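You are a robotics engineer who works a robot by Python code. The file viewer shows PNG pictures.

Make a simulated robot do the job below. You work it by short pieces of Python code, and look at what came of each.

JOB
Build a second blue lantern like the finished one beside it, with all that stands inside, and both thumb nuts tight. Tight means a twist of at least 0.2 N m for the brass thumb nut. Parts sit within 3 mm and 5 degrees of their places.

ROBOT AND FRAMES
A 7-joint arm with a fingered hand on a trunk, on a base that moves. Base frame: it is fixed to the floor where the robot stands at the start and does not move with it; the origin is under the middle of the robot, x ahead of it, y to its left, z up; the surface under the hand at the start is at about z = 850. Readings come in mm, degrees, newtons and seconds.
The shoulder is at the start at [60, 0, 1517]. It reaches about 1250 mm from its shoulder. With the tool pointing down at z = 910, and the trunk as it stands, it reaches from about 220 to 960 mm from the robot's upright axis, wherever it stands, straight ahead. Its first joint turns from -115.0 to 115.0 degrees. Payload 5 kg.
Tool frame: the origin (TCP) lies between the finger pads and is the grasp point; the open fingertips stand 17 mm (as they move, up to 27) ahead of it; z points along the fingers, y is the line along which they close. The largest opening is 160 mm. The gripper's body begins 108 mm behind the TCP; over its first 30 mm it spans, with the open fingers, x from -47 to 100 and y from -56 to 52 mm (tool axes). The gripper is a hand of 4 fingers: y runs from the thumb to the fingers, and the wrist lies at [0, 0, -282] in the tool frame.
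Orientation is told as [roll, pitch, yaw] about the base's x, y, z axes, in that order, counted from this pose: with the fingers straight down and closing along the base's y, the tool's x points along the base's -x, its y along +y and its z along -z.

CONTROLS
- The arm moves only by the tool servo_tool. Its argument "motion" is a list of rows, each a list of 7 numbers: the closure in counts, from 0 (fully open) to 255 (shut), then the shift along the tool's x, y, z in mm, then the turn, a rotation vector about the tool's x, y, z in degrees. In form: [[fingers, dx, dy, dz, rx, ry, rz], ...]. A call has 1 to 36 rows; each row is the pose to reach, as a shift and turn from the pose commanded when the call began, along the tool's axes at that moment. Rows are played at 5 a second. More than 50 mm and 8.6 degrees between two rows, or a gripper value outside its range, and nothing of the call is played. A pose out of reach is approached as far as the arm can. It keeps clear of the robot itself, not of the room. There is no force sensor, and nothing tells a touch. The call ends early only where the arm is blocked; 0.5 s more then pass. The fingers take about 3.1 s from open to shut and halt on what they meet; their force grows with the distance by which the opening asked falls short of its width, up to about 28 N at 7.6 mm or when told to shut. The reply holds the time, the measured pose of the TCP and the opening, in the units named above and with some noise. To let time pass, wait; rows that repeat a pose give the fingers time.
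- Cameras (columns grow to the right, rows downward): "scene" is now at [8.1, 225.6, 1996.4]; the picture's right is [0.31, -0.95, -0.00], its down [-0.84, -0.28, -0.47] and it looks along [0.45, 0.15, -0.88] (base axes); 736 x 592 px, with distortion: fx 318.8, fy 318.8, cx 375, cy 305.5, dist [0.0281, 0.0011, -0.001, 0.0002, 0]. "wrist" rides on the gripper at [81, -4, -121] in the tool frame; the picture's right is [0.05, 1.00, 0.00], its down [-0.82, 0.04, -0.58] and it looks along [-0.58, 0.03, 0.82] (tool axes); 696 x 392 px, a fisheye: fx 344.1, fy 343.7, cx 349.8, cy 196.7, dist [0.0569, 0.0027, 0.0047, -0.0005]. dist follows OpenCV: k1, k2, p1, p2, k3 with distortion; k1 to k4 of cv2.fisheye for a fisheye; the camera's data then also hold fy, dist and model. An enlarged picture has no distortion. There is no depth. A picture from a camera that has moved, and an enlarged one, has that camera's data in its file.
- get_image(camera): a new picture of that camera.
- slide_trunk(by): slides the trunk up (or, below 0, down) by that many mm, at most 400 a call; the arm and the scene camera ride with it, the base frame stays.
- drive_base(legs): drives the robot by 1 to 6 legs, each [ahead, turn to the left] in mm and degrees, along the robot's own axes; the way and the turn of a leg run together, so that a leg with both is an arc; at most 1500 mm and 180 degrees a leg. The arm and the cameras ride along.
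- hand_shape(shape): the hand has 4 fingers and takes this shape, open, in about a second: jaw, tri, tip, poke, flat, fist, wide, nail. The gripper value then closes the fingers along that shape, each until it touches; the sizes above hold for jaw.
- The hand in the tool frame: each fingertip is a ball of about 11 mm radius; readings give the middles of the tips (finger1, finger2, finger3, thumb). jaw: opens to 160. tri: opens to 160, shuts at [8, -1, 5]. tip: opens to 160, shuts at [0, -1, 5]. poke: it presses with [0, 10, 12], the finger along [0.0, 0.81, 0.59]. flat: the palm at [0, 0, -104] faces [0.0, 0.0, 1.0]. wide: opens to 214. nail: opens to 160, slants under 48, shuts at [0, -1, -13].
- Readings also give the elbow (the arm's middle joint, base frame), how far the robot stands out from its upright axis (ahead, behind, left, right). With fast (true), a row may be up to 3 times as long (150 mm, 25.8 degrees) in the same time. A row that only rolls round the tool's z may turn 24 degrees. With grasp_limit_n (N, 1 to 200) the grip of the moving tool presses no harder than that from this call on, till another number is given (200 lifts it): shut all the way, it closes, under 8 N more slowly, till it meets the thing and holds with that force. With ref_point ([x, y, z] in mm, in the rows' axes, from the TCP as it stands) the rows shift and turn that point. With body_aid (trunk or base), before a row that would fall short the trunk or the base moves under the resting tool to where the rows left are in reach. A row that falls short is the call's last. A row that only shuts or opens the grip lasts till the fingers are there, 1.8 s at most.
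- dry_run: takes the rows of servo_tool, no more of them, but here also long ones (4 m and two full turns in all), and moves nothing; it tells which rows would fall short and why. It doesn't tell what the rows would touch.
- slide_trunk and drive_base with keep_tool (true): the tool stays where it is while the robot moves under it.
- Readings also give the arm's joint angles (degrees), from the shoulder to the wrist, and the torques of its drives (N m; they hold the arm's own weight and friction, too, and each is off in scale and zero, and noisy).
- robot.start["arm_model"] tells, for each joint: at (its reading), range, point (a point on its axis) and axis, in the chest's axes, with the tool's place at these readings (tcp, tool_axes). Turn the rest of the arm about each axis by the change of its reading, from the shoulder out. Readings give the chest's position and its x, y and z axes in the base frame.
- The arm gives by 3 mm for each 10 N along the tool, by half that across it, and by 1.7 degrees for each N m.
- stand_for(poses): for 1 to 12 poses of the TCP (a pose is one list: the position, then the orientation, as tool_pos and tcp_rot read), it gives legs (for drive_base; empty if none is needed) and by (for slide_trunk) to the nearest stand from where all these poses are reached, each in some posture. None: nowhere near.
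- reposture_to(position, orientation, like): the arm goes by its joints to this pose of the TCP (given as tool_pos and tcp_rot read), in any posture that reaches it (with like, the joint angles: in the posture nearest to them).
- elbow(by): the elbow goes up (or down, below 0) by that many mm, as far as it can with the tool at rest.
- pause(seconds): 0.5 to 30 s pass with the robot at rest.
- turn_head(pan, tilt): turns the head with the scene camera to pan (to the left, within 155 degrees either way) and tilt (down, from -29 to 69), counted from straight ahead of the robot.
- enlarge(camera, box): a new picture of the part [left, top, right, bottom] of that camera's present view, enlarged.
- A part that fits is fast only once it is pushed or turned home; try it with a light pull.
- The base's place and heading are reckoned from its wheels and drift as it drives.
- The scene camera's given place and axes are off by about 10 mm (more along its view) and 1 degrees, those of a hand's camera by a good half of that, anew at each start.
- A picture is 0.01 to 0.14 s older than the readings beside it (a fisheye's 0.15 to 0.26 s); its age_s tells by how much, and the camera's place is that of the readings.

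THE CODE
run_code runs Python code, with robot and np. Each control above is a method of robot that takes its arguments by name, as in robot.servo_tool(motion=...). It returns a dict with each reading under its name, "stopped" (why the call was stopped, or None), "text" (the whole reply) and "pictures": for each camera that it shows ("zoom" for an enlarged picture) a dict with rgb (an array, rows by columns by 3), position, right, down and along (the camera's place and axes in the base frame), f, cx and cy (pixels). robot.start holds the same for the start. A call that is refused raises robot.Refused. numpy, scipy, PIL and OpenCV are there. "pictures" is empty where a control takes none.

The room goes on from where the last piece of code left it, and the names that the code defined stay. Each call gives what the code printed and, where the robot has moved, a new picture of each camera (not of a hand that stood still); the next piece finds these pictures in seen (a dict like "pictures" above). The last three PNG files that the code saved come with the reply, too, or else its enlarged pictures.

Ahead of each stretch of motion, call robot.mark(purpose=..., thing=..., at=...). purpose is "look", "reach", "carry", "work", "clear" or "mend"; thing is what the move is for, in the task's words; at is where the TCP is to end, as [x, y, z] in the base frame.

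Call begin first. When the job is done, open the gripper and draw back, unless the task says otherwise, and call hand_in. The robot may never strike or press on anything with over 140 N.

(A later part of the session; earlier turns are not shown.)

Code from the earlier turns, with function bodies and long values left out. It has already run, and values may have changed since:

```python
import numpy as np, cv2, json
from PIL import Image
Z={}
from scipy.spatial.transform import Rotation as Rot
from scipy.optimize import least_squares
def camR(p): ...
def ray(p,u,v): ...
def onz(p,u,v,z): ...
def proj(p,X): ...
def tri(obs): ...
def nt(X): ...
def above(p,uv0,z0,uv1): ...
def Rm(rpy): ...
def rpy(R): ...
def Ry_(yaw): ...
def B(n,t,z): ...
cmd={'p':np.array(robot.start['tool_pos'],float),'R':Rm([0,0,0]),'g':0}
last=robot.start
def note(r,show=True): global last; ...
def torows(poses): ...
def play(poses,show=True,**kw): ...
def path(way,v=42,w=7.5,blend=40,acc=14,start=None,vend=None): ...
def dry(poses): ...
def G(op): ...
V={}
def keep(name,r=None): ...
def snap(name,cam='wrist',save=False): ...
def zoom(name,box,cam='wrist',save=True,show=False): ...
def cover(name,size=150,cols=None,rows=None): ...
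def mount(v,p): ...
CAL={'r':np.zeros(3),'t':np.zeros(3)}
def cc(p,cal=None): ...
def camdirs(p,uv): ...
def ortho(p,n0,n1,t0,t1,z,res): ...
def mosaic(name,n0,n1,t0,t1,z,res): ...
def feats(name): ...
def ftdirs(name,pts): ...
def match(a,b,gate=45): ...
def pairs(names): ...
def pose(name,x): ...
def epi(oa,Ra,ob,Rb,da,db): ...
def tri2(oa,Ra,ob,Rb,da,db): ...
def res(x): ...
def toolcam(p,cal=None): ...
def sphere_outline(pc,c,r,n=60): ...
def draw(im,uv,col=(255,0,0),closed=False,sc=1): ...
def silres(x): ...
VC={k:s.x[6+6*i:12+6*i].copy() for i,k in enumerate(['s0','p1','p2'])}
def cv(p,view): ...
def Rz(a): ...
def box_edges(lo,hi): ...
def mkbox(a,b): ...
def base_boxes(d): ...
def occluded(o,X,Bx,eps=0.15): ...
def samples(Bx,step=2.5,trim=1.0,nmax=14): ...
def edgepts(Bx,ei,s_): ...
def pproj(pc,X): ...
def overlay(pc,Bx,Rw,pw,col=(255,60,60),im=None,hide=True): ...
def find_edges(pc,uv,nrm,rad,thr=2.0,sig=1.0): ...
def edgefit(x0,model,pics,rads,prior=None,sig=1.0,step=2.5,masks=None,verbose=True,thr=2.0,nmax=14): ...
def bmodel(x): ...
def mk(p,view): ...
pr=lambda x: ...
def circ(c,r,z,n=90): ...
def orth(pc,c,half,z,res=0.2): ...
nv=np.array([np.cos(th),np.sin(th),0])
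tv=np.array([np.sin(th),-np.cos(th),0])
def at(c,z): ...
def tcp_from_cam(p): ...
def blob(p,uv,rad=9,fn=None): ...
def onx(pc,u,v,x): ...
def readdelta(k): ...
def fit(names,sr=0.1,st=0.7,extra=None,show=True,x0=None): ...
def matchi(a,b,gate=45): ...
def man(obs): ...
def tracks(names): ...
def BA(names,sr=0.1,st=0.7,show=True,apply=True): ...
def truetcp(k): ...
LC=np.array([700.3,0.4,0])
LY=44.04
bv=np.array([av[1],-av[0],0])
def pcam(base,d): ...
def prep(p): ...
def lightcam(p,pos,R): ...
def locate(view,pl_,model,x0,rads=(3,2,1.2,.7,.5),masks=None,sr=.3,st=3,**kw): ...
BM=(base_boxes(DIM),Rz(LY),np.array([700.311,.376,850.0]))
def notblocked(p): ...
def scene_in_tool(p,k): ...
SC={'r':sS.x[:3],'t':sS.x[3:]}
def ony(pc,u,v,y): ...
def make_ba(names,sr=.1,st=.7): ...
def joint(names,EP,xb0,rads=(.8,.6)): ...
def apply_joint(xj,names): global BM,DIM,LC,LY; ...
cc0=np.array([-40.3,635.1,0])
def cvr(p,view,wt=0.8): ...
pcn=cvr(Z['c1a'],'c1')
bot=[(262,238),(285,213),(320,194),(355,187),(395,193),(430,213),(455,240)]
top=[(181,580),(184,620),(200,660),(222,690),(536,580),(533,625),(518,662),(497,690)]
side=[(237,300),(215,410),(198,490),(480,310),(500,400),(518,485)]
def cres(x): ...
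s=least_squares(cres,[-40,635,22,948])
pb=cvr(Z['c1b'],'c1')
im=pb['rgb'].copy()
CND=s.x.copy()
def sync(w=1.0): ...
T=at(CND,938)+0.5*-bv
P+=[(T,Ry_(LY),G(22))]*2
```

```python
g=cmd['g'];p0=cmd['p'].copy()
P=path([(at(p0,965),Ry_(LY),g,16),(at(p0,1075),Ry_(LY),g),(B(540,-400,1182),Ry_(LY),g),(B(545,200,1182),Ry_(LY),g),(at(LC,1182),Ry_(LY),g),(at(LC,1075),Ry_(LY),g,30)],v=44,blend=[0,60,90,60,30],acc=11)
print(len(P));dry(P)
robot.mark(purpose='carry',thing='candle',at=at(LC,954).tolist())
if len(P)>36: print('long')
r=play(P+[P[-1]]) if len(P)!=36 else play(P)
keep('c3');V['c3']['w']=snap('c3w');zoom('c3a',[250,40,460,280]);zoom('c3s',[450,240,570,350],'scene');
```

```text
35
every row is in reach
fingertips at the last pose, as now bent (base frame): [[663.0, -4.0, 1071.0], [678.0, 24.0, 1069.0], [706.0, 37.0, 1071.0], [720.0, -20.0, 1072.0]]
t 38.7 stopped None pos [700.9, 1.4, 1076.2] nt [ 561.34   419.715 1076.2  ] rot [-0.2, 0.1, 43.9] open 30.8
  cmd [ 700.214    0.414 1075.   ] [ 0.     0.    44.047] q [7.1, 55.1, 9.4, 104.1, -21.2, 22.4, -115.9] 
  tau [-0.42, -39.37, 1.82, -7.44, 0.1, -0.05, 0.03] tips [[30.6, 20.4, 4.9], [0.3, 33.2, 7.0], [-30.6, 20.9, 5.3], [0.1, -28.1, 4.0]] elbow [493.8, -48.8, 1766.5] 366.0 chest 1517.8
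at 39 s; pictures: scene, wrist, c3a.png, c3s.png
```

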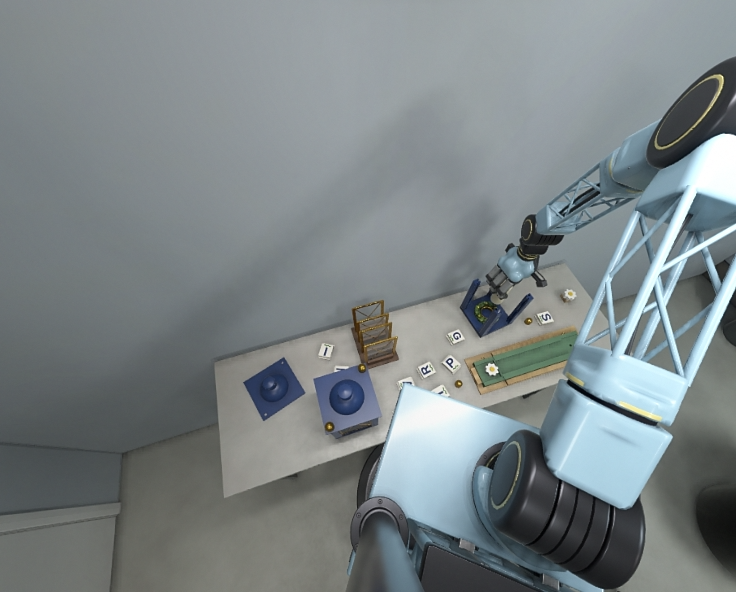

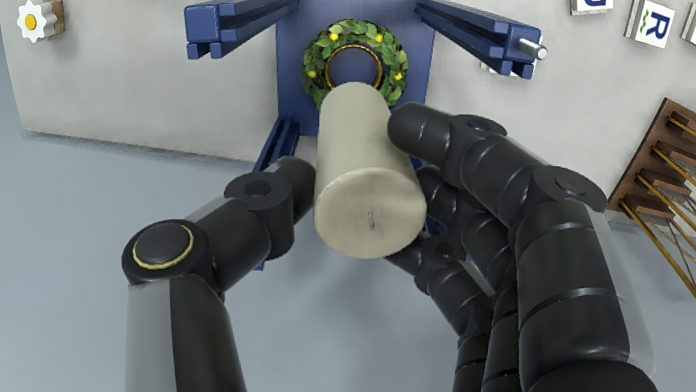

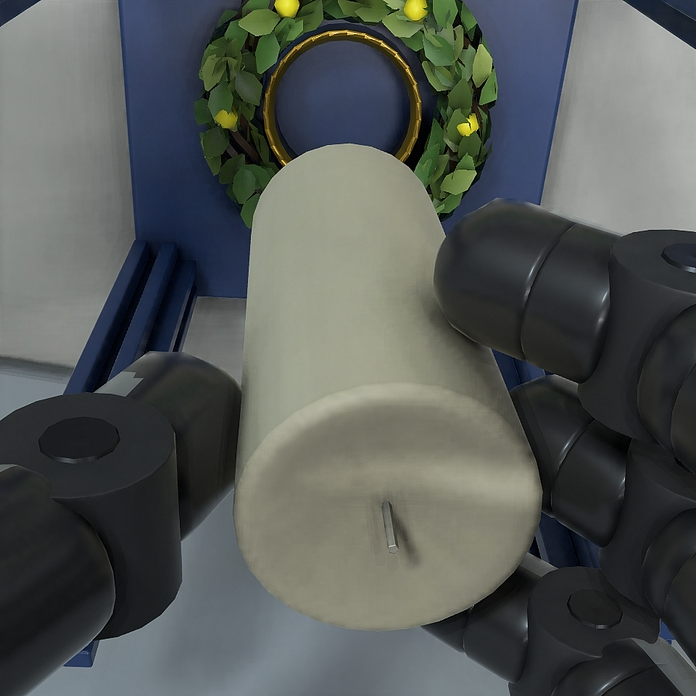

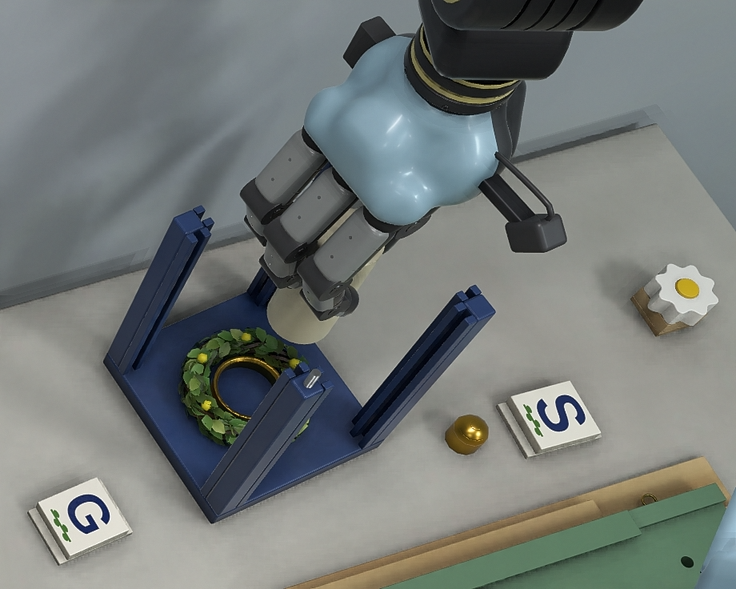

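```python
def cyl_sil(pc,c0,ax,r,h,bt=1.0,bb=0.3):
    """silhouette sample points of a cylinder from base centre c0 along ax"""
    w=pc['position']-c0;w=w-ax*(w@ax);D=np.linalg.norm(w);e1=w/D;e2=np.cross(ax,e1);al=np.arccos(r/D);Xs=[];Ds=[]
    for a in np.linspace(-al+.1,al-.1,24): Xs.append(c0+ax*bb*.3+(r-bb*.3)*(np.cos(a)*e1+np.sin(a)*e2));Ds.append(-np.sin(a)*e1+np.cos(a)*e2)
    for a in np.linspace(al+.25,2*np.pi-al-.25,30): Xs.append(c0+ax*(h-bt*.6)+(r-bt*.6)*(np.cos(a)*e1+np.sin(a)*e2));Ds.append(-np.sin(a)*e1+np.cos(a)*e2)
    for a in(-al,al):
        for z in np.linspace(3,h-5,20): Xs.append(c0+ax*z+r*(np.cos(a)*e1+np.sin(a)*e2));Ds.append(ax)
    return np.array(Xs),np.array(Ds)
def curvefit(x0,fn,pc,rads,prior=None,thr=2.0,mask=None):
    x=np.array(x0,float);prep(pc)
    for rad in rads:
        X,D=fn(x);uv=pproj(pc,X);t2=pproj(pc,X+D*.5)-uv;t2/=np.linalg.norm(t2,axis=1)[:,None];nr=np.c_[-t2[:,1],t2[:,0]]
        off,ok=find_edges(pc,uv,nr,rad,thr);q=uv+nr*off[:,None];ok&=(uv>4).all(1)&(uv[:,0]<pc['rgb'].shape[1]-5)&(uv[:,1]<pc['rgb'].shape[0]-5)
        if mask is not None: ok&=mask(uv)
        def rs(x,raw=False):
            e=((pproj(pc,fn(x)[0])-q)*nr).sum(1)[ok]
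            if raw: return e
            e=e/(rad*.3);e=e/(1+e*e)**.4
            return np.r_[e,prior(x)] if prior else e
        x=least_squares(rs,x).x
    print('n',ok.sum(),'med px',np.median(abs(rs(x,True))).round(2));return x
def dots(im,uv,col=(255,0,0)):
    for q in uv: cv2.circle(im,(int(round(q[0]*16)),int(round(q[1]*16))),20,col,-1,cv2.LINE_AA,4)
    return im
pb=cvr(Z['c1b'],'c1');f1=lambda x:cyl_sil(pb,np.array([x[0],x[1],849.3]),np.array([0,0,1.]),x[2],x[3])
x1=curvefit([-38.6,636.7,22.2,105],f1,pb,[10,6,3]);print(x1)
tc=toolcam(Z['c3a'])
def cax(x): a=np.array([x[3],x[4],-1.]);return a/np.linalg.norm(a)
f2=lambda x:cyl_sil(tc,x[:3],cax(x),x1[2],x1[3])
x2=curvefit([0,0,90,0,.055],f2,tc,[20,12,6,3]);print('base centre in tool',x2[:3],'tilt deg',np.degrees(x2[3:]))
Image.fromarray(np.hstack([dots(pb['rgb'].copy(),pproj(pb,f1(x1)[0])),dots(tc['rgb'].copy(),pproj(tc,f2(x2)[0]))])).save('o0.png')
plc=[Z['c3a'],zoom('c3b',[175,0,300,70],save=False),zoom('c3c',[415,0,555,90],save=False)]
xx,cs=locate('c3',plc,BM,readdelta('c3'),masks=[notblocked(p) for p in plc]);VC['c3']=xx
a,R_=truetcp('c3');print('tcp',a,rpy(R_),'read',last['tool_pos'],'candle foot',a+R_@x2[:3])
```

```text
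n 77 med px 0.19
[-38.617 636.373  22.046 108.545]
n 79 med px 0.12
base centre in tool [ 0.509 -0.154 89.523] tilt deg [0.877 2.819]
[(89, 0.08), (90, 0.11), (84, 0.06)]
tcp [ 700.081    0.488 1074.802] [-0.11   0.258 43.926] read [700.9, 1.4, 1076.2] candle foot [699.65   -0.379 985.283]
at 39 s; pictures: o0.png
```

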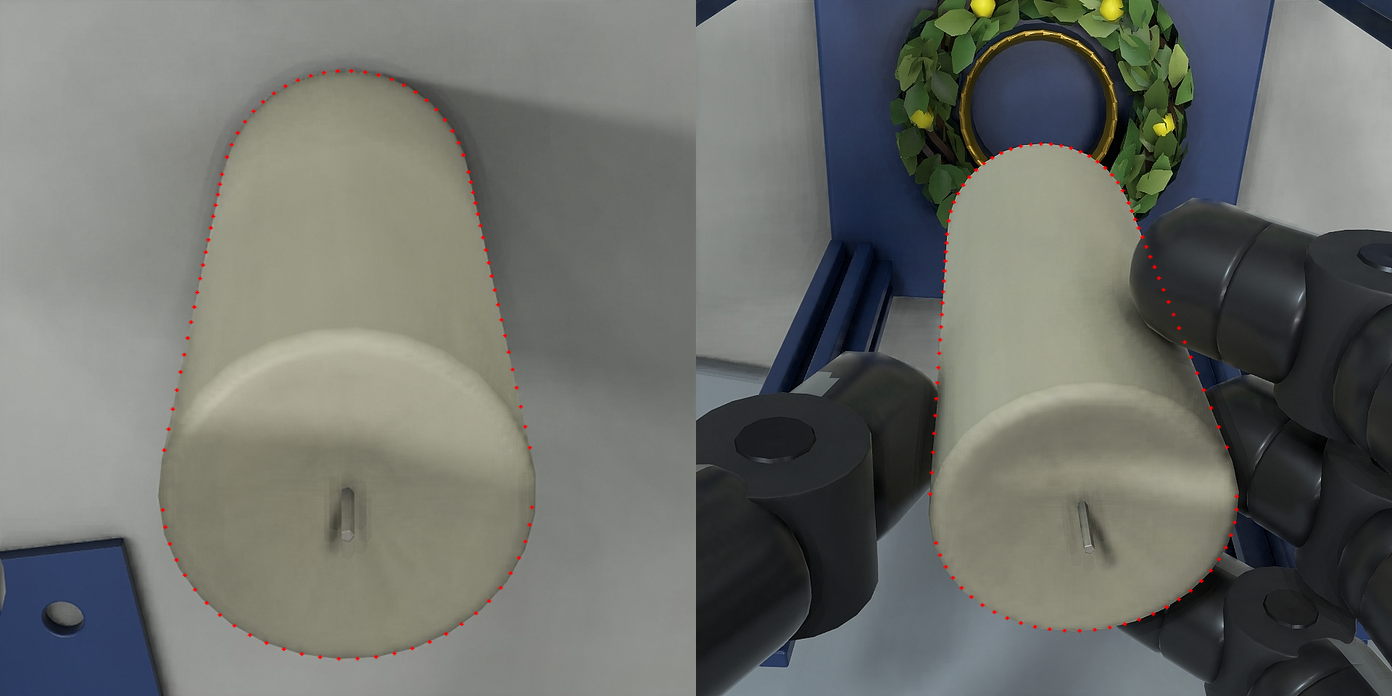

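```python
def align(R,axis_tool,target):
    a=R@axis_tool;c=np.cross(a,target);return Rot.from_rotvec(c/np.linalg.norm(c)*np.arcsin(np.linalg.norm(c))).as_matrix()@R
Rc=align(Ry_(LY),cax(x2),np.array([0,0,1.]));print(rpy(Rc))
def foot(z): return at(LC,z)-Rc@x2[:3]
P=path([(foot(930),Rc,g,24),(foot(886),Rc,g,18),(foot(864.0),Rc,g,5)],blend=0,acc=7)
robot.mark(purpose='carry',thing='candle',at=foot(864).tolist())
r=play(P+[P[-1]]);keep('c4');V['c4']['w']=snap('c4w');zoom('c4a',[250,40,460,280],save=False)
tc=toolcam(Z['c4a']);x3=curvefit(x2,lambda x:cyl_sil(tc,x[:3],cax(x),x1[2],x1[3]),tc,[10,6,3]);print(x3[:3],np.degrees(x3[3:]))
Image.fromarray(Z['c4a']['rgb']).save('o0.png');zoom('c4s',[450,250,550,345],'scene');
```

```text
[ 2.817  0.876 44.068]
t 41.4 stopped None pos [704.3, -1.8, 952.8] nt [562.137 424.315 952.8  ] rot [2.7, 0.9, 43.9] open 31.1
  cmd [704.514  -1.332 953.404] [ 2.817  0.876 44.068] q [8.0, 68.6, 9.4, 94.7, -21.9, 21.0, -117.5] 
  tau [-0.16, -41.27, 1.69, -6.62, 0.18, 0.02, -0.01] tips [[30.6, 20.4, 4.9], [0.3, 33.2, 7.0], [-30.6, 20.9, 5.3], [0.1, -28.1, 4.0]] elbow [537.0, -56.9, 1660.7] 395.0 chest 1517.3
n 60 med px 0.2
[ 0.877  0.066 89.398] [0.688 2.3  ]
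at 41 s; pictures: scene, wrist, o0.png, c4s.png
```

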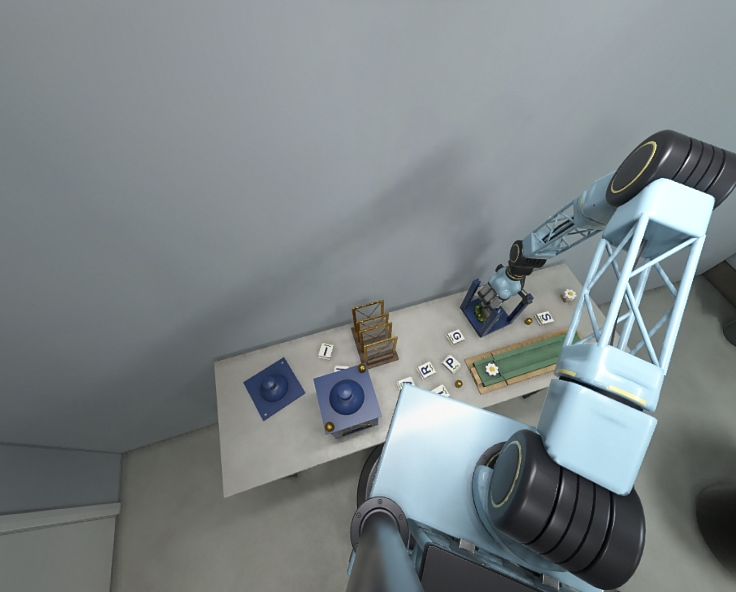

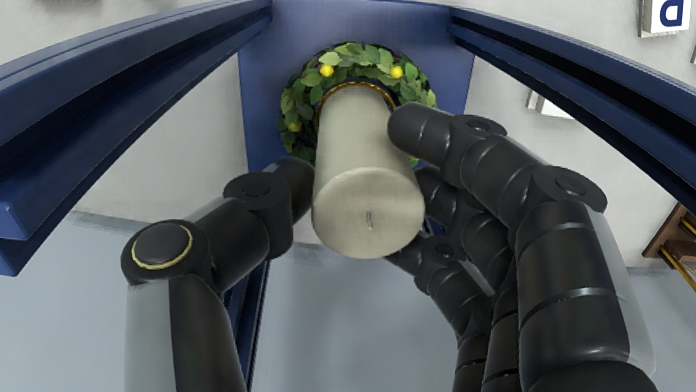

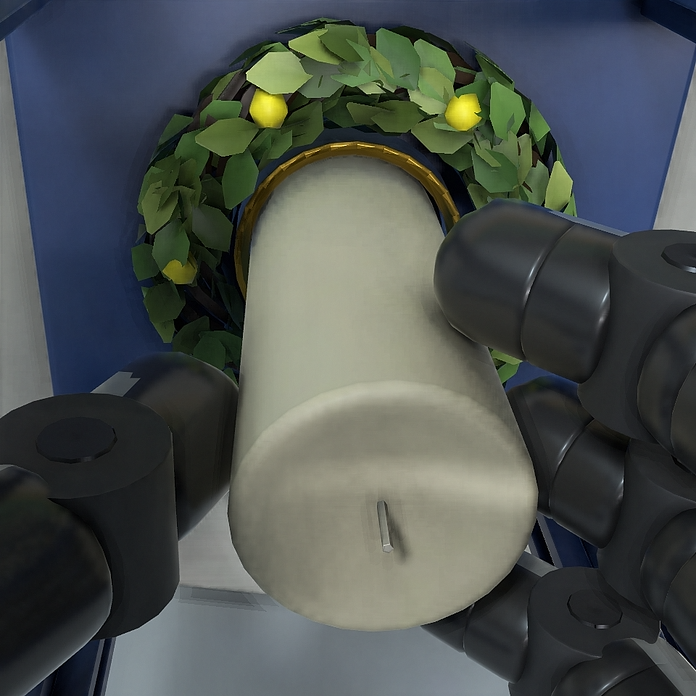

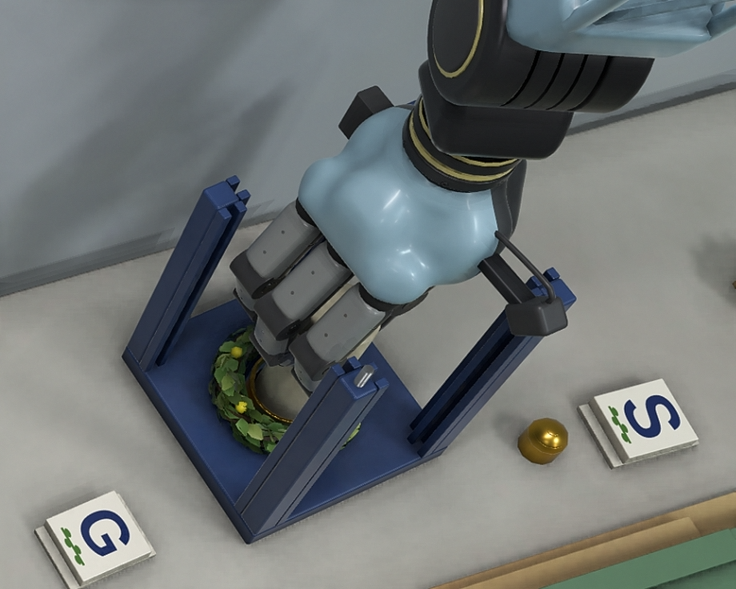

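```python
plc=[Z['c4a'],zoom('c4b',[140,0,300,160],save=False),zoom('c4c',[420,0,580,160],save=False),zoom('c4d',[0,120,160,280],save=False)]
xx,cs=locate('c4',plc,BM,readdelta('c4'),masks=[notblocked(p) for p in plc]);VC['c4']=xx
a,R_=truetcp('c4');ft_=a+R_@x3[:3];print('candle foot',ft_,'axis',np.degrees(R_@cax(x3))[:2])
tc=toolcam(V['c4']['w']);print('finger',[onx(tc,*q,43) for q in[(481,124),(568,182)]],'thumb',[onx(tc,*q,15) for q in[(258,188),(161,245)]])
assert ft_[2]<867
p0=cmd['p'].copy();Rc=cmd['R']
robot.mark(purpose='clear',thing='candle',at=at(LC,1125).tolist())
P=[(p0,Rc,G(66))]*2+path([(p0+[0,0,45],Rc,G(72),22),(at(LC,1060),Ry_(LY),G(85)),(at(LC,1125)-nv*10,Ry_(LY),G(100))],start=(p0,Rc,G(66)),blend=15,v=36)
r=play(P);keep('c5');V['c5']['w']=snap('c5w');zoom('c5a',[270,0,430,160]);
```

```text
[(18, 0.07), (55, 0.09), (65, 0.1), (15, 0.08)]
candle foot [699.403  -1.337 866.834] axis [ 0.519 -0.061]
finger [array([ 43.   ,  39.214, -15.549]), array([ 43.   ,  54.126, -49.816])] thumb [array([ 15.   , -36.644, -19.518]), array([ 15.   , -60.35 , -51.719])]
t 45.1 stopped None pos [692.7, -4.7, 1126.4] nt [ 551.12  419.67 1126.4 ] rot [0.0, 0.1, 43.9] open 97.3
  cmd [ 692.217   -5.59  1125.   ] [ 0.     0.    44.047] q [9.1, 49.8, 11.1, 106.7, -20.1, 25.4, -117.5] 
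  tau [-0.01, -35.65, 2.05, -8.21, 0.41, 0.01, -0.02] tips [[30.1, 60.1, 6.0], [-0.2, 59.6, 6.9], [-30.2, 60.2, 6.8], [-0.2, -61.6, 3.8]] elbow [464.4, -55.0, 1809.4] 338.0 chest 1517.0
at 45 s; pictures: scene, wrist, c5a.png
```

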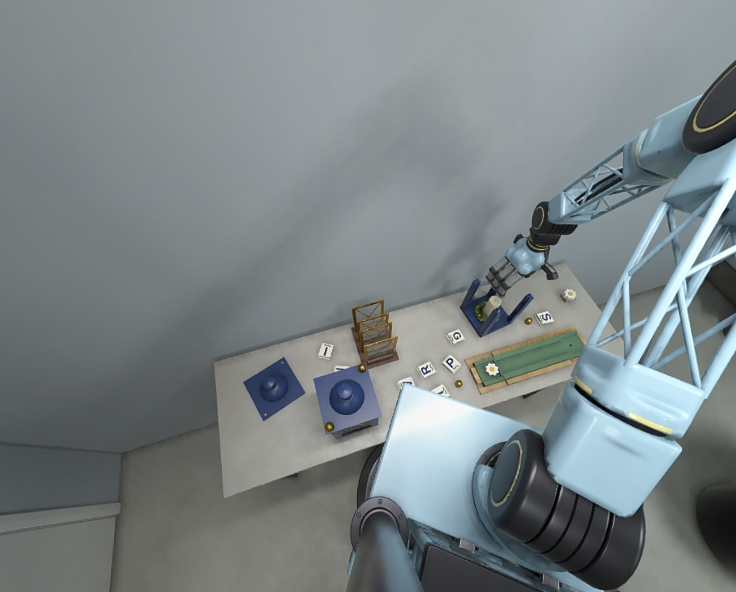

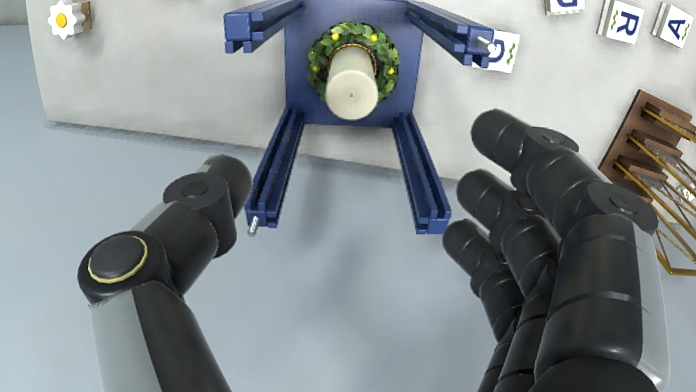

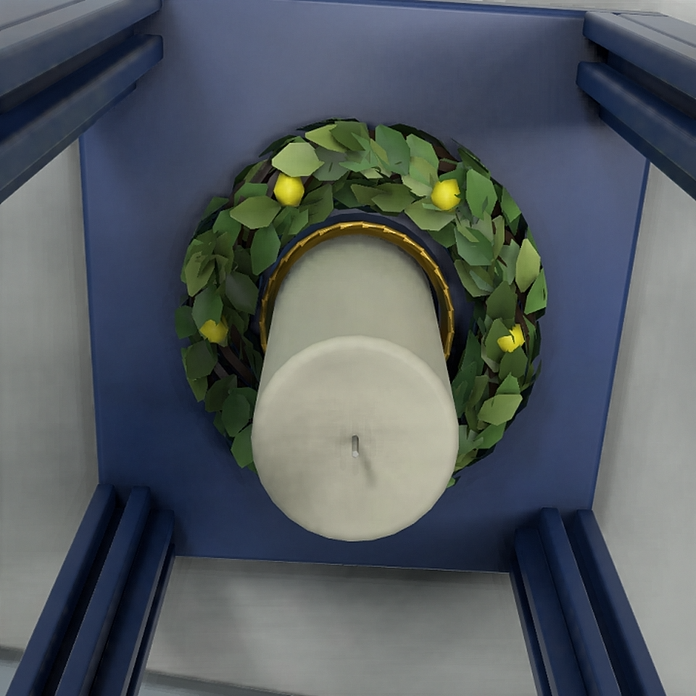

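```python
plc=[Z['c5a'],zoom('c5b',[215,0,315,65],save=False),zoom('c5c',[400,0,510,80],save=False),zoom('c5d',[230,100,330,245],save=False),zoom('c5e',[370,100,470,245],save=False)]
xx,cs=locate('c5',plc,BM,readdelta('c5'),masks=[notblocked(p) for p in plc]);VC['c5']=xx
print(truetcp('c5')[0],last['tool_pos'])
def cax2(x): a=np.array([x[3],x[4],1.]);return a/np.linalg.norm(a)
f3=lambda x:cyl_sil(cs[0],x[:3],cax2(x),x1[2],x1[3])
x4=curvefit([700,0,864,0,0],f3,cs[0],[8,5,3],mask=lambda uv:uv[:,1]>290);print('candle foot',x4[:3],'tilt',np.degrees(x4[3:]),'top',x4[:3]+cax2(x4)*x1[3])
ima=dots(cs[0]['rgb'].copy(),pproj(cs[0],f3(x4)[0]));Image.fromarray(ima).save('o0.png')
def mosaicv(name,n0,n1,t0,t1,z,res):
    out=None
    for p in V[name]['tiles']:
        im,m,u,v=ortho(cv(p,name),n0,n1,t0,t1,z,res);H,W=p['rgb'].shape[:2]
        sc=np.where(m,np.minimum(np.minimum(u,W-u),np.minimum(v,H-v)),-1)
        if out is None: out=np.zeros_like(im);best=np.zeros(m.shape)
        k=sc>best;out[k]=im[k];best[k]=sc[k]
    return out
im=mosaicv('p1',280,720,100,700,852,.5)
def ntpx(X): q=np.array([nt(a) for a in X]);return np.c_[(q[:,1]-100)/.5,(720-q[:,0])/.5]
def sq(c,yaw,h): return np.array([c+Rz(yaw)@np.array([a*h,b*h,0]) for a,b in((1,1),(1,-1),(-1,-1),(-1,1))])
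LC2=LC-39*nv-20*tv;LY2=LY-15
draw(im,ntpx(sq(LC,LY,75)),(255,0,0),True);draw(im,ntpx(sq(LC2,LY2,75)),(0,200,0),True);draw(im,ntpx(sq(LC2,LY2,82.5)),(0,200,0),True)
for k in range(100,701,50): cv2.putText(im,str(k),(int((k-100)*2),875),0,.5,(255,0,0))
for k in range(300,701,50): cv2.putText(im,str(k),(0,int((720-k)*2)),0,.5,(255,0,0))
Image.fromarray(im).save('o1.png')
print([nt(a) for a in sq(LC2,LY2,67)],np.linalg.norm(LC2-LC))
```

```text
[(213, 0.07), (89, 0.05), (79, 0.06), (147, 0.06), (129, 0.11)]
[ 693.596   -5.435 1125.018] [692.7, -4.7, 1126.4]
n 64 med px 0.09
candle foot [700.45   -0.395 865.049] tilt [-0.092 -0.113] top [700.275  -0.608 973.594]
[array([596.725, 342.874,   0.   ]), array([578.416, 475.618,   0.   ]), array([445.672, 457.309,   0.   ]), array([463.981, 324.565,   0.   ])] 43.829214001622184
at 45 s; pictures: o0.png, o1.png
```

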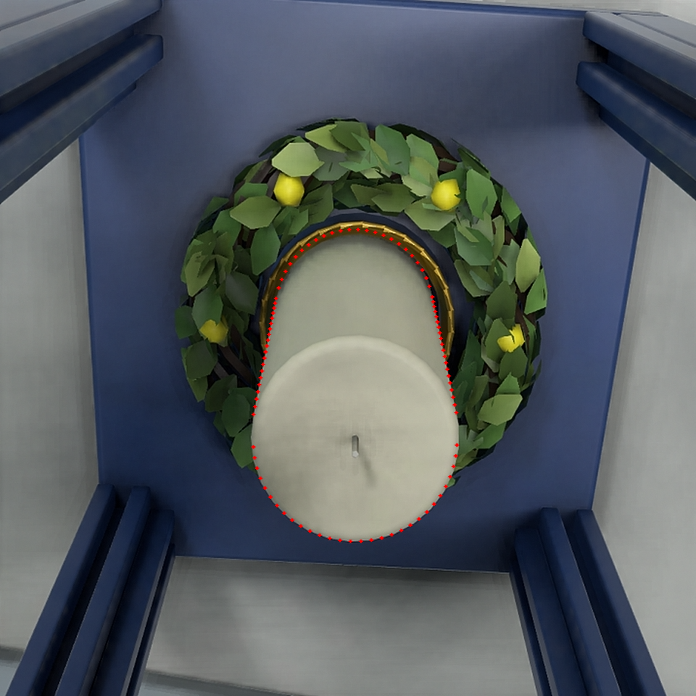

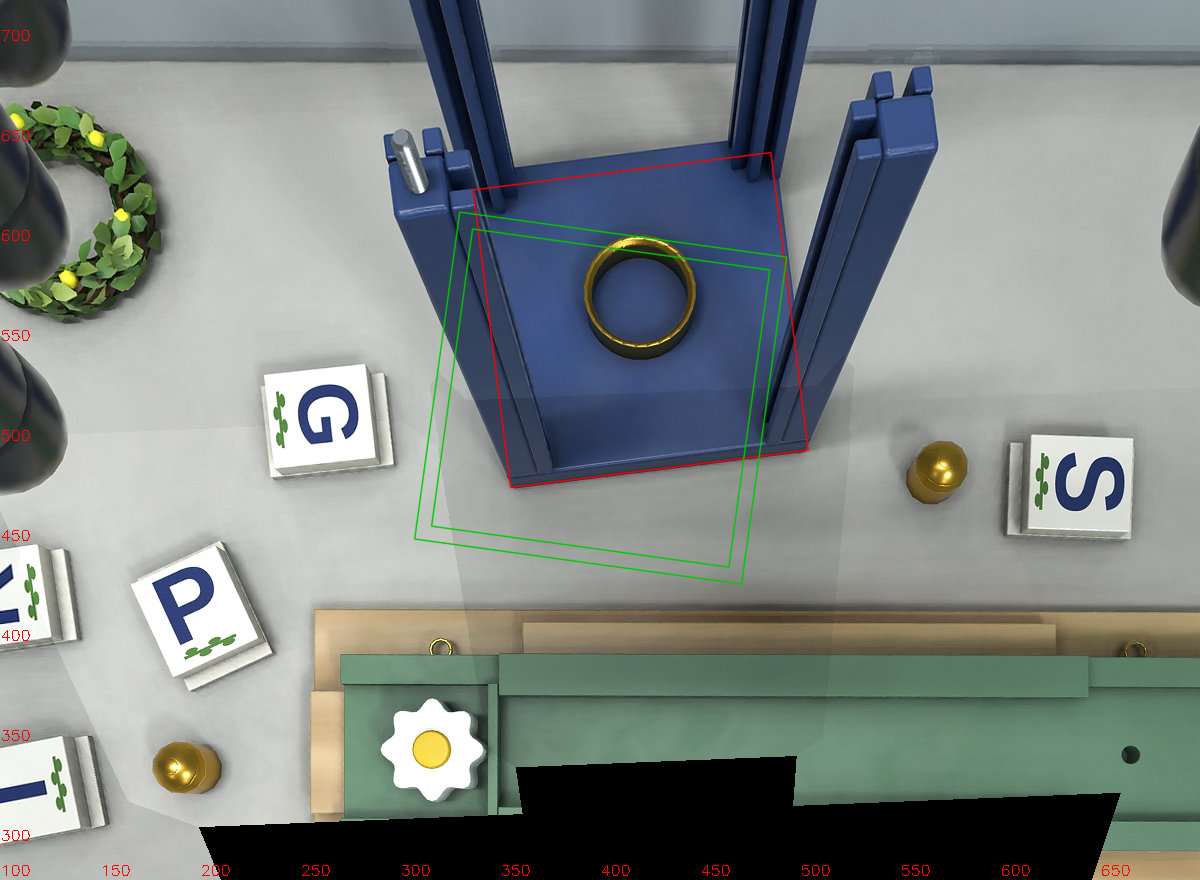

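```python
av=np.array([np.cos(np.radians(LY)),np.sin(np.radians(LY)),0]);bv=np.array([av[1],-av[0],0])
GP=LC+65*bv
robot.mark(purpose='reach',thing='lantern base',at=at(GP,1032).tolist())
r=robot.hand_shape(shape='wide');note(r);cmd['g']=0
def GW(op): return float(255*(1-op/214.))
P=path([(at(LC,1120)+25*bv-15*nv,Ry_(LY-40),GW(176)),(at(GP,1095),Ry_(LY-90),GW(174))],blend=30,w=8.2)
print(len(P));dry(P)
r=play(P);keep('m1');V['m1']['w']=snap('m1w');zoom('m1s',[450,220,590,345],'scene');
```

```text
t 46.0 stopped None pos [693.2, -4.6, 1126.2] nt [ 551.579  419.89  1126.2  ] rot [0.0, 0.1, 43.9] open 175.2
  cmd [ 692.217   -5.59  1125.   ] [ 0.     0.    44.047] q [9.1, 49.8, 11.1, 106.6, -20.1, 25.5, -117.5] 
  tau [-0.56, -36.58, 2.05, -8.12, 0.37, 0.02, 0.05] tips [[30.6, 115.3, -9.0], [-0.3, 117.3, -11.2], [-29.5, 115.9, -9.8], [-0.4, -115.5, -12.9]] elbow [465.0, -57.2, 1807.5] 338.0 chest 1517.0
14
every row is in reach
fingertips at the last pose, as now bent (base frame): [[810.0, 57.0, 1107.0], [831.0, 36.0, 1107.0], [851.0, 14.0, 1107.0], [661.0, -129.0, 1110.0]]
t 49.4 stopped None pos [746.3, -48.3, 1096.1] nt [ 567.804  486.718 1096.1  ] rot [0.0, 0.2, -45.9] open 177.7
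  cmd [ 745.405  -46.306 1095.   ] [  0.      0.    -45.953] q [-1.3, 55.6, -7.2, 96.9, 12.6, 28.4, -58.0] 
  tau [-0.34, -39.67, -2.14, -9.18, 0.37, -0.07, -0.04] tips [[29.7, 98.5, 1.7], [-0.2, 97.4, 0.8], [-30.1, 98.3, 2.2], [-0.4, -99.4, -0.8]] elbow [492.8, 0.1, 1766.5] 394.0 chest 1517.1
at 49 s; pictures: scene, wrist, m1s.png
```

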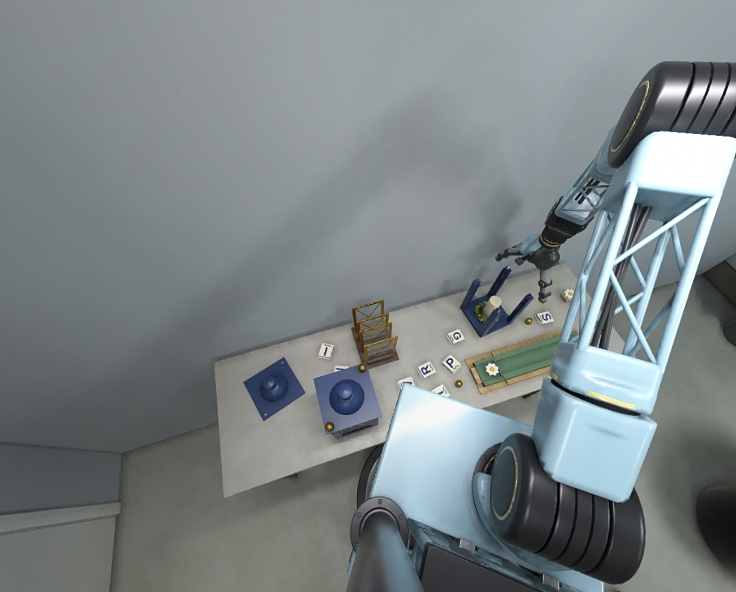

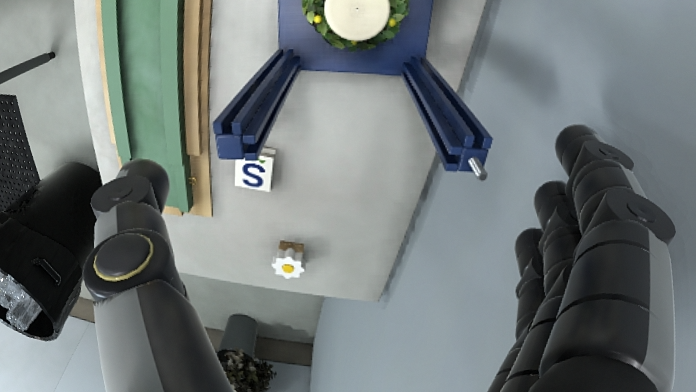

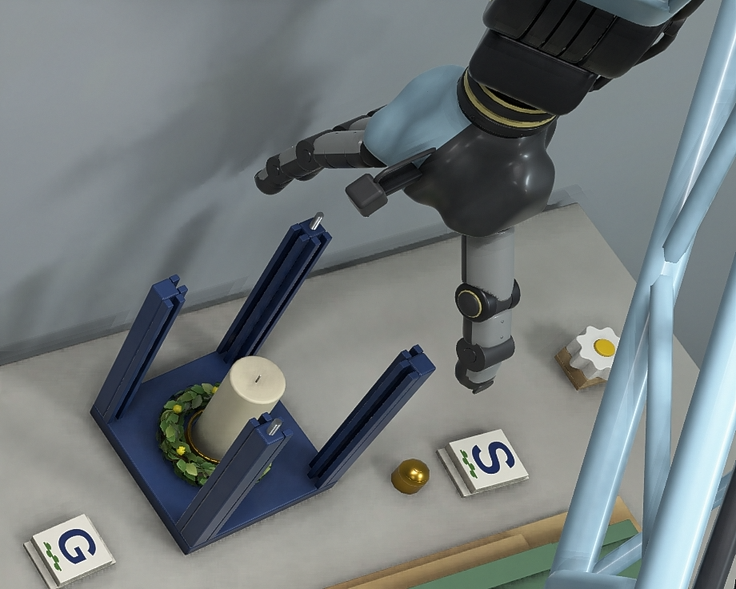

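```python
plc=[zoom('m1a',[205,40,325,170],save=False),zoom('m1b',[385,50,505,190],save=False),zoom('m1c',[270,0,440,90],save=False)]
xx,cs=locate('m1',plc,BM,readdelta('m1'),masks=[notblocked(p) for p in plc]);VC['m1']=xx
a,R_=truetcp('m1');print('true',a,rpy(R_),'read',last['tool_pos'],'cmd',cmd['p'])
cmd['p']=cmd['p']+0.7*(a-cmd['p'])
GP=LC+59*bv;Rg=Ry_(LY-90);T=at(GP,1052)
robot.mark(purpose='reach',thing='lantern base',at=T.tolist())
P=path([(T,Rg,GW(168))],v=20,acc=8)+[(T,Rg,GW(135))]*2
r=play(P,grasp_limit_n=24);keep('m2');V['m2']['w']=snap('m2w')
zoom('m2s',[450,230,580,345],'scene');zoom('m2a',[450,100,640,290]);
```

```text
[(116, 0.07), (127, 0.11), (135, 0.1)]
true [ 746.333  -46.096 1095.382] [  0.109   0.184 -45.716] read [746.3, -48.3, 1096.1] cmd [ 745.405  -46.306 1095.   ]
t 52.5 stopped None pos [739.5, -45.0, 1051.1] nt [ 564.348  479.997 1051.1  ] rot [-0.6, 0.2, -46.0] open 135.5
  cmd [ 741.233  -41.994 1052.   ] [  0.      0.    -45.953] q [-1.2, 59.5, -6.5, 96.1, 12.5, 25.6, -57.6] 
  tau [-3.05, -41.66, 0.4, -11.87, 1.0, -1.19, 0.08] tips [[29.9, 64.1, 9.2], [-0.2, 86.2, 5.4], [-30.8, 65.6, 10.1], [0.0, -81.1, 5.6]] elbow [514.0, 3.9, 1731.4] 413.0 chest 1516.5
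at 52 s; pictures: scene, wrist, m2s.png, m2a.png
```

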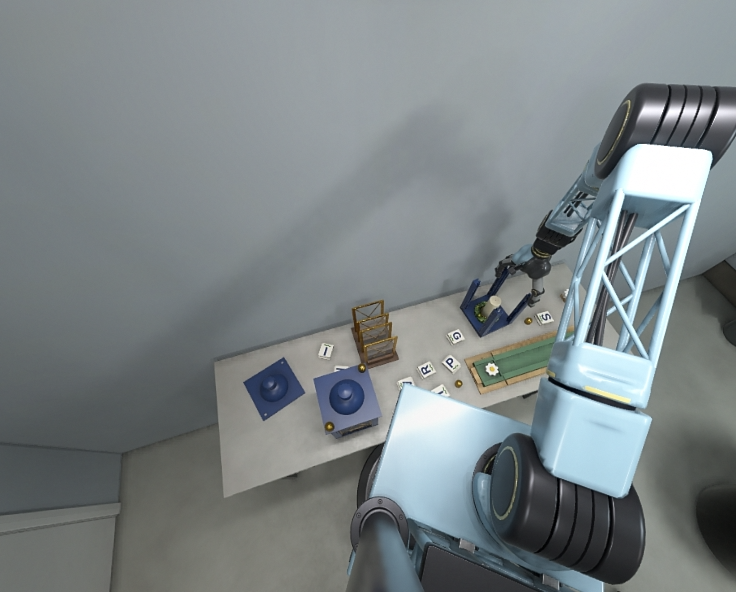

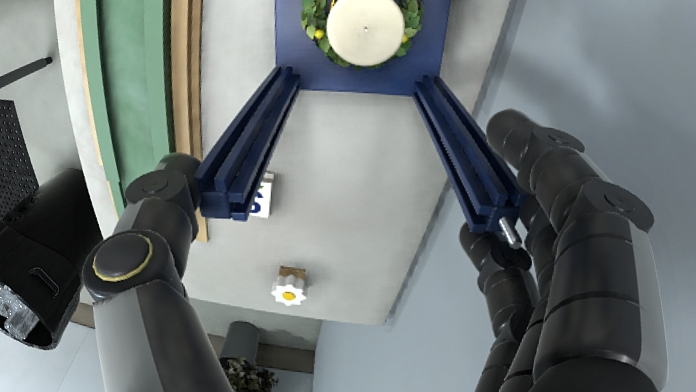

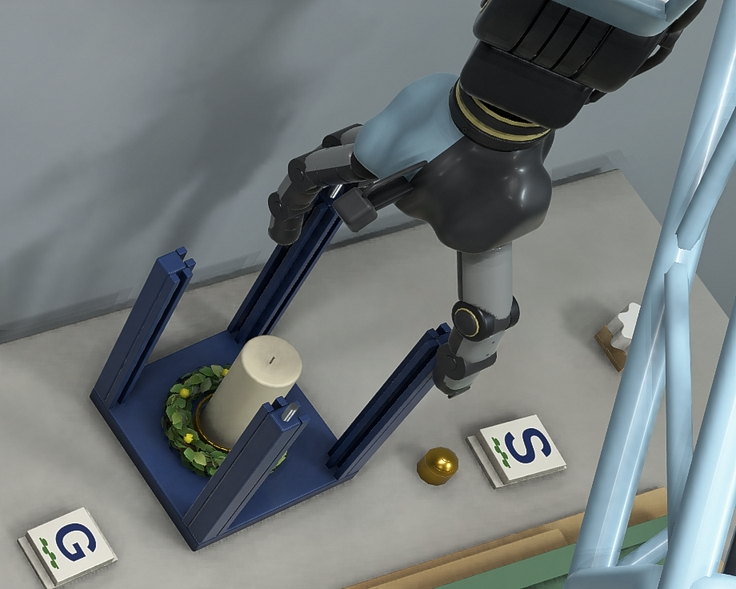

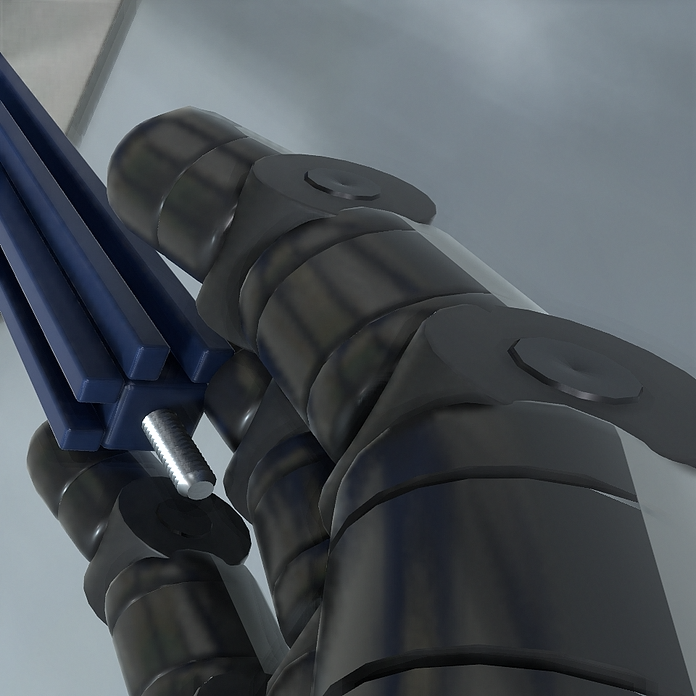

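```python
T0=cmd['p'].copy();g=cmd['g']
def dragpose(s):
    c=LC+(LC2-LC)*s;dy=(LY2-LY)*s
    return (c+Rz(dy)@(T0-LC),Rz(dy)@Rg,g)
print(dragpose(1)[0]-T0,nt(dragpose(1)[0]-T0))
robot.mark(purpose='work',thing='lantern base',at=dragpose(1)[0].tolist())
r=play([dragpose(s) for s in(.04,.1,.16,.2,.2)]);keep('m3');V['m3']['w']=snap('m3w')
zoom('m3s',[450,230,580,345],'scene',save=False)
Image.fromarray(overlay(cc(Z['m3s'],SC),*BM)).save('o0.png');Image.fromarray(overlay(cc(Z['m2s'],SC),*BM)).save('o1.png')
```

```text
[-55.57  -16.594   0.   ] [-54.402 -20.095   0.   ]
t 54.0 stopped None pos [732.0, -46.6, 1051.2] nt [ 557.39   476.773 1051.2  ] rot [-0.2, 0.1, -49.4] open 137.2
  cmd [ 730.318  -45.567 1052.   ] [  0.      0.    -48.953] q [-1.2, 59.0, -6.7, 97.5, 13.9, 24.5, -55.7] 
  tau [0.31, -39.49, -3.72, -5.14, 0.02, 1.05, -0.07] tips [[29.7, 69.9, 8.1], [0.0, 87.4, 5.4], [-30.1, 72.0, 8.5], [0.5, -82.3, 5.0]] elbow [510.0, 3.0, 1738.4] 410.0 chest 1517.1
at 54 s; pictures: scene, wrist, o0.png, o1.png
```

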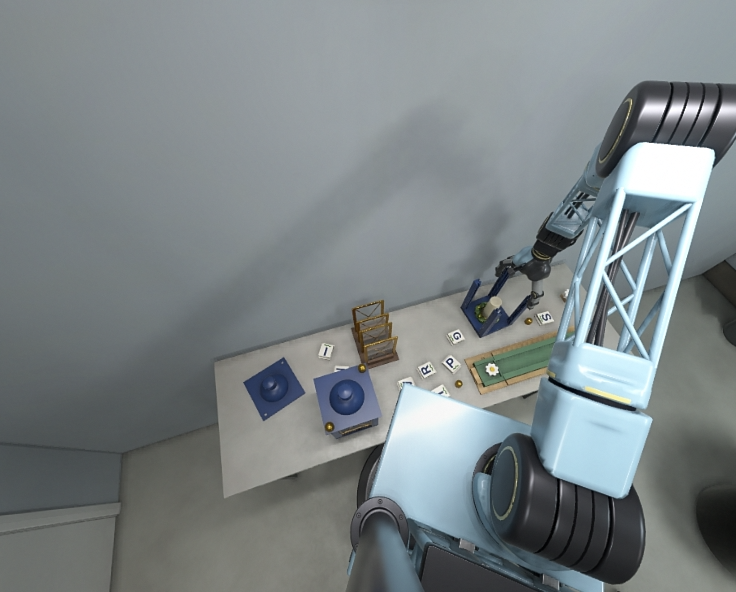

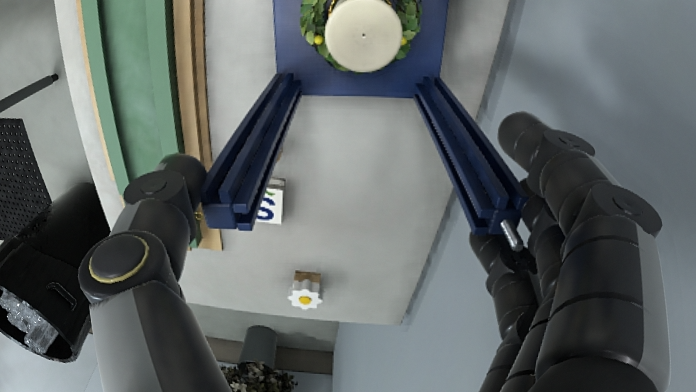

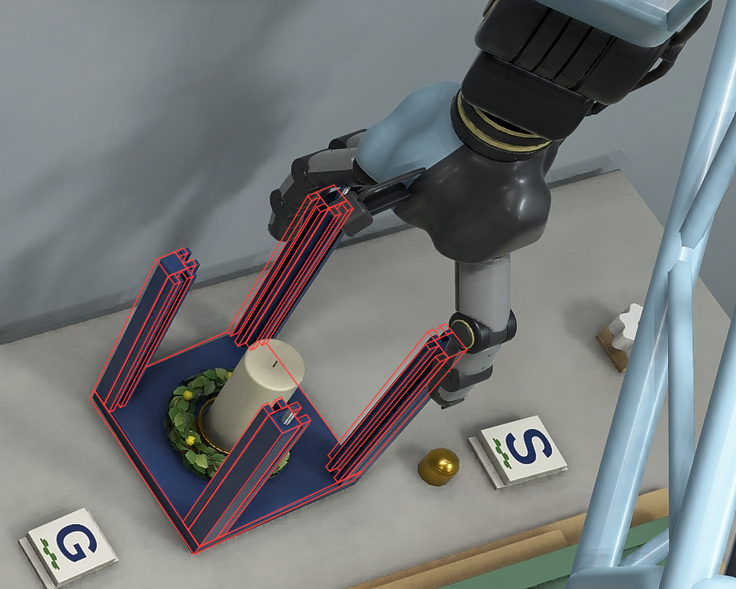

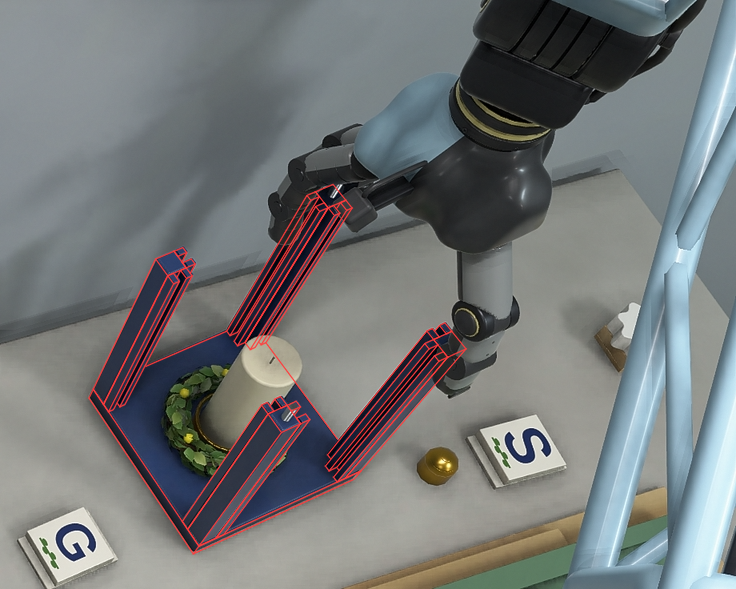

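```python
def basepose(view,pl_,x0,rads=(4,2.5,1.5,.8,.5),flat=False):
    """6-dof pose of the base from a view, camera from readings"""
    cams=[prep(cvr(p,view)) if '_g1' in p else cvr(prep(p),view) for p in pl_]
    mdl=lambda x:(BM[0],Rot.from_euler('xyz',x[3:6],degrees=True).as_matrix(),x[:3])
    pr_=(lambda x:np.r_[x[3:5]/.1,(x[2]-849)/1]*3) if flat else None
    x=edgefit(x0,mdl,[(lambda x,c=c:c) for c in cams],list(rads),masks=[notblocked(p) for p in pl_],prior=pr_)
    return x,cams,mdl(x)
plc=[zoom('m3a',[190,60,320,240],save=False),zoom('m3b',[400,65,540,250],save=False),zoom('m3c',[265,0,455,110],save=False)]
x,cams,md=basepose('m3',plc,[699,-2,849,0,0,42.5]);print(x,nt(x[:3]))
Image.fromarray(np.hstack([overlay(c,*md) for c in cams[:2]])).save('o0.png')
```

```text
[(129, 0.08), (116, 0.06), (131, 0.08)]
[698.429  -3.772 848.114  -0.081   0.03   42.511] [556.258 422.368 848.114]
at 54 s; pictures: o0.png
```

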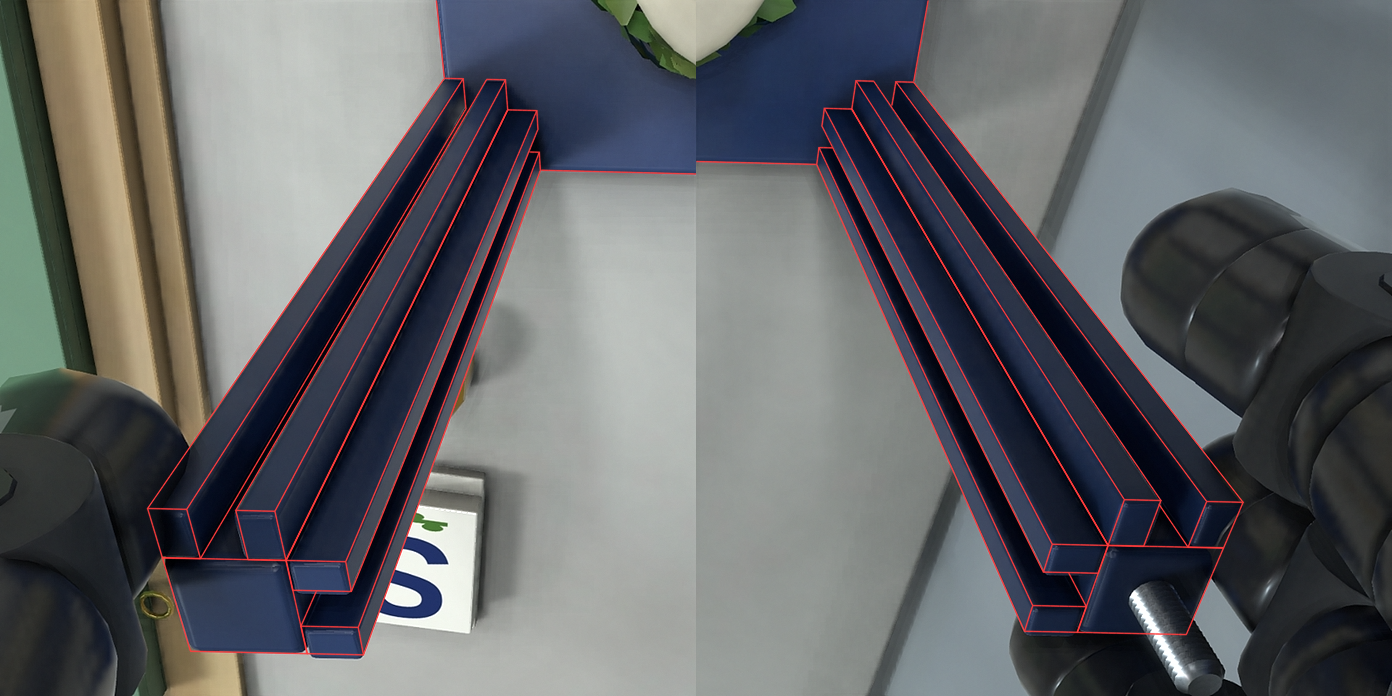

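```python
c0=np.r_[x[:2],0];y0=x[5];a0=Rz(y0)@[1,0,0];b0=Rz(y0)@[0,-1,0]
IC=c0-125*b0;rel=cmd['p']-c0;print(rel@a0,rel@b0)
Th=c0+(rel@a0)*a0+59*b0;Th[2]=1052
def arc(d): return (IC+Rz(-d)@(Th-IC),Ry_(y0-90-d),g)
ds=[.5,1.3,2.6,4.2,5.9,7.6,9.3,11,12.7,14.2,15.4,16.2,16.5]
P=[]
for i,d in enumerate(ds):
    p_,R_,_=arc(d);w=max(0,1-(i+1)/3);P.append((p_+w*(cmd['p']-Th),Ry_(y0-90-d+w*(rpy(cmd['R'])[2]-(y0-90))),g))
cf=IC+Rz(-16.5)@(c0-IC);print(nt(cf),np.linalg.norm(cf-LC),[nt(a) for a in sq(cf,y0-16.5,75)])
robot.mark(purpose='work',thing='lantern base',at=P[-1][0].tolist())
r=play(P+[P[-1]]);keep('m4');V['m4']['w']=snap('m4w')
plc=[zoom('m4a',[190,60,320,240],save=False),zoom('m4b',[400,65,540,250],save=False),zoom('m4c',[265,0,455,110],save=False)]
x,cams,md=basepose('m4',plc,[cf[0],cf[1],849,0,0,y0-16.5],rads=(6,4,2.5,1.5,.8,.5));print(x,nt(x[:3]),np.linalg.norm(x[:2]-LC[:2]))
Image.fromarray(np.hstack([overlay(c,*md) for c in cams[:2]])).save('o0.png')
```

```text
-4.735508008144527 52.35733134863913
[520.423 420.716   0.   ] 39.78031678240185 [array([608.24 , 361.234,   0.   ]), array([579.906, 508.533,   0.   ]), array([432.606, 480.199,   0.   ]), array([460.941, 332.899,   0.   ])]
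t 57.3 stopped None pos [695.0, -75.4, 1054.5] nt [ 510.509  477.588 1054.5  ] rot [1.0, -0.1, -63.6] open 136.3
  cmd [ 690.4    -79.068 1052.   ] [  0.      0.    -63.989] q [0.9, 56.9, -7.8, 103.9, 21.2, 19.7, -51.6] 
  tau [5.3, -30.58, -6.99, 1.7, -0.63, 1.93, 0.23] tips [[30.8, 78.5, 6.3], [-0.2, 92.7, 0.8], [-29.7, 78.7, 5.8], [0.1, -79.9, 3.7]] elbow [504.3, -11.6, 1753.9] 396.0 chest 1518.4
[(10, 0.06), (25, 0.1), (12, 0.08)]
[667.48  -24.855 853.768  -1.393   0.832  24.534] [518.85  420.644 853.768] 41.35222970183547
at 57 s; pictures: scene, wrist, o0.png
```

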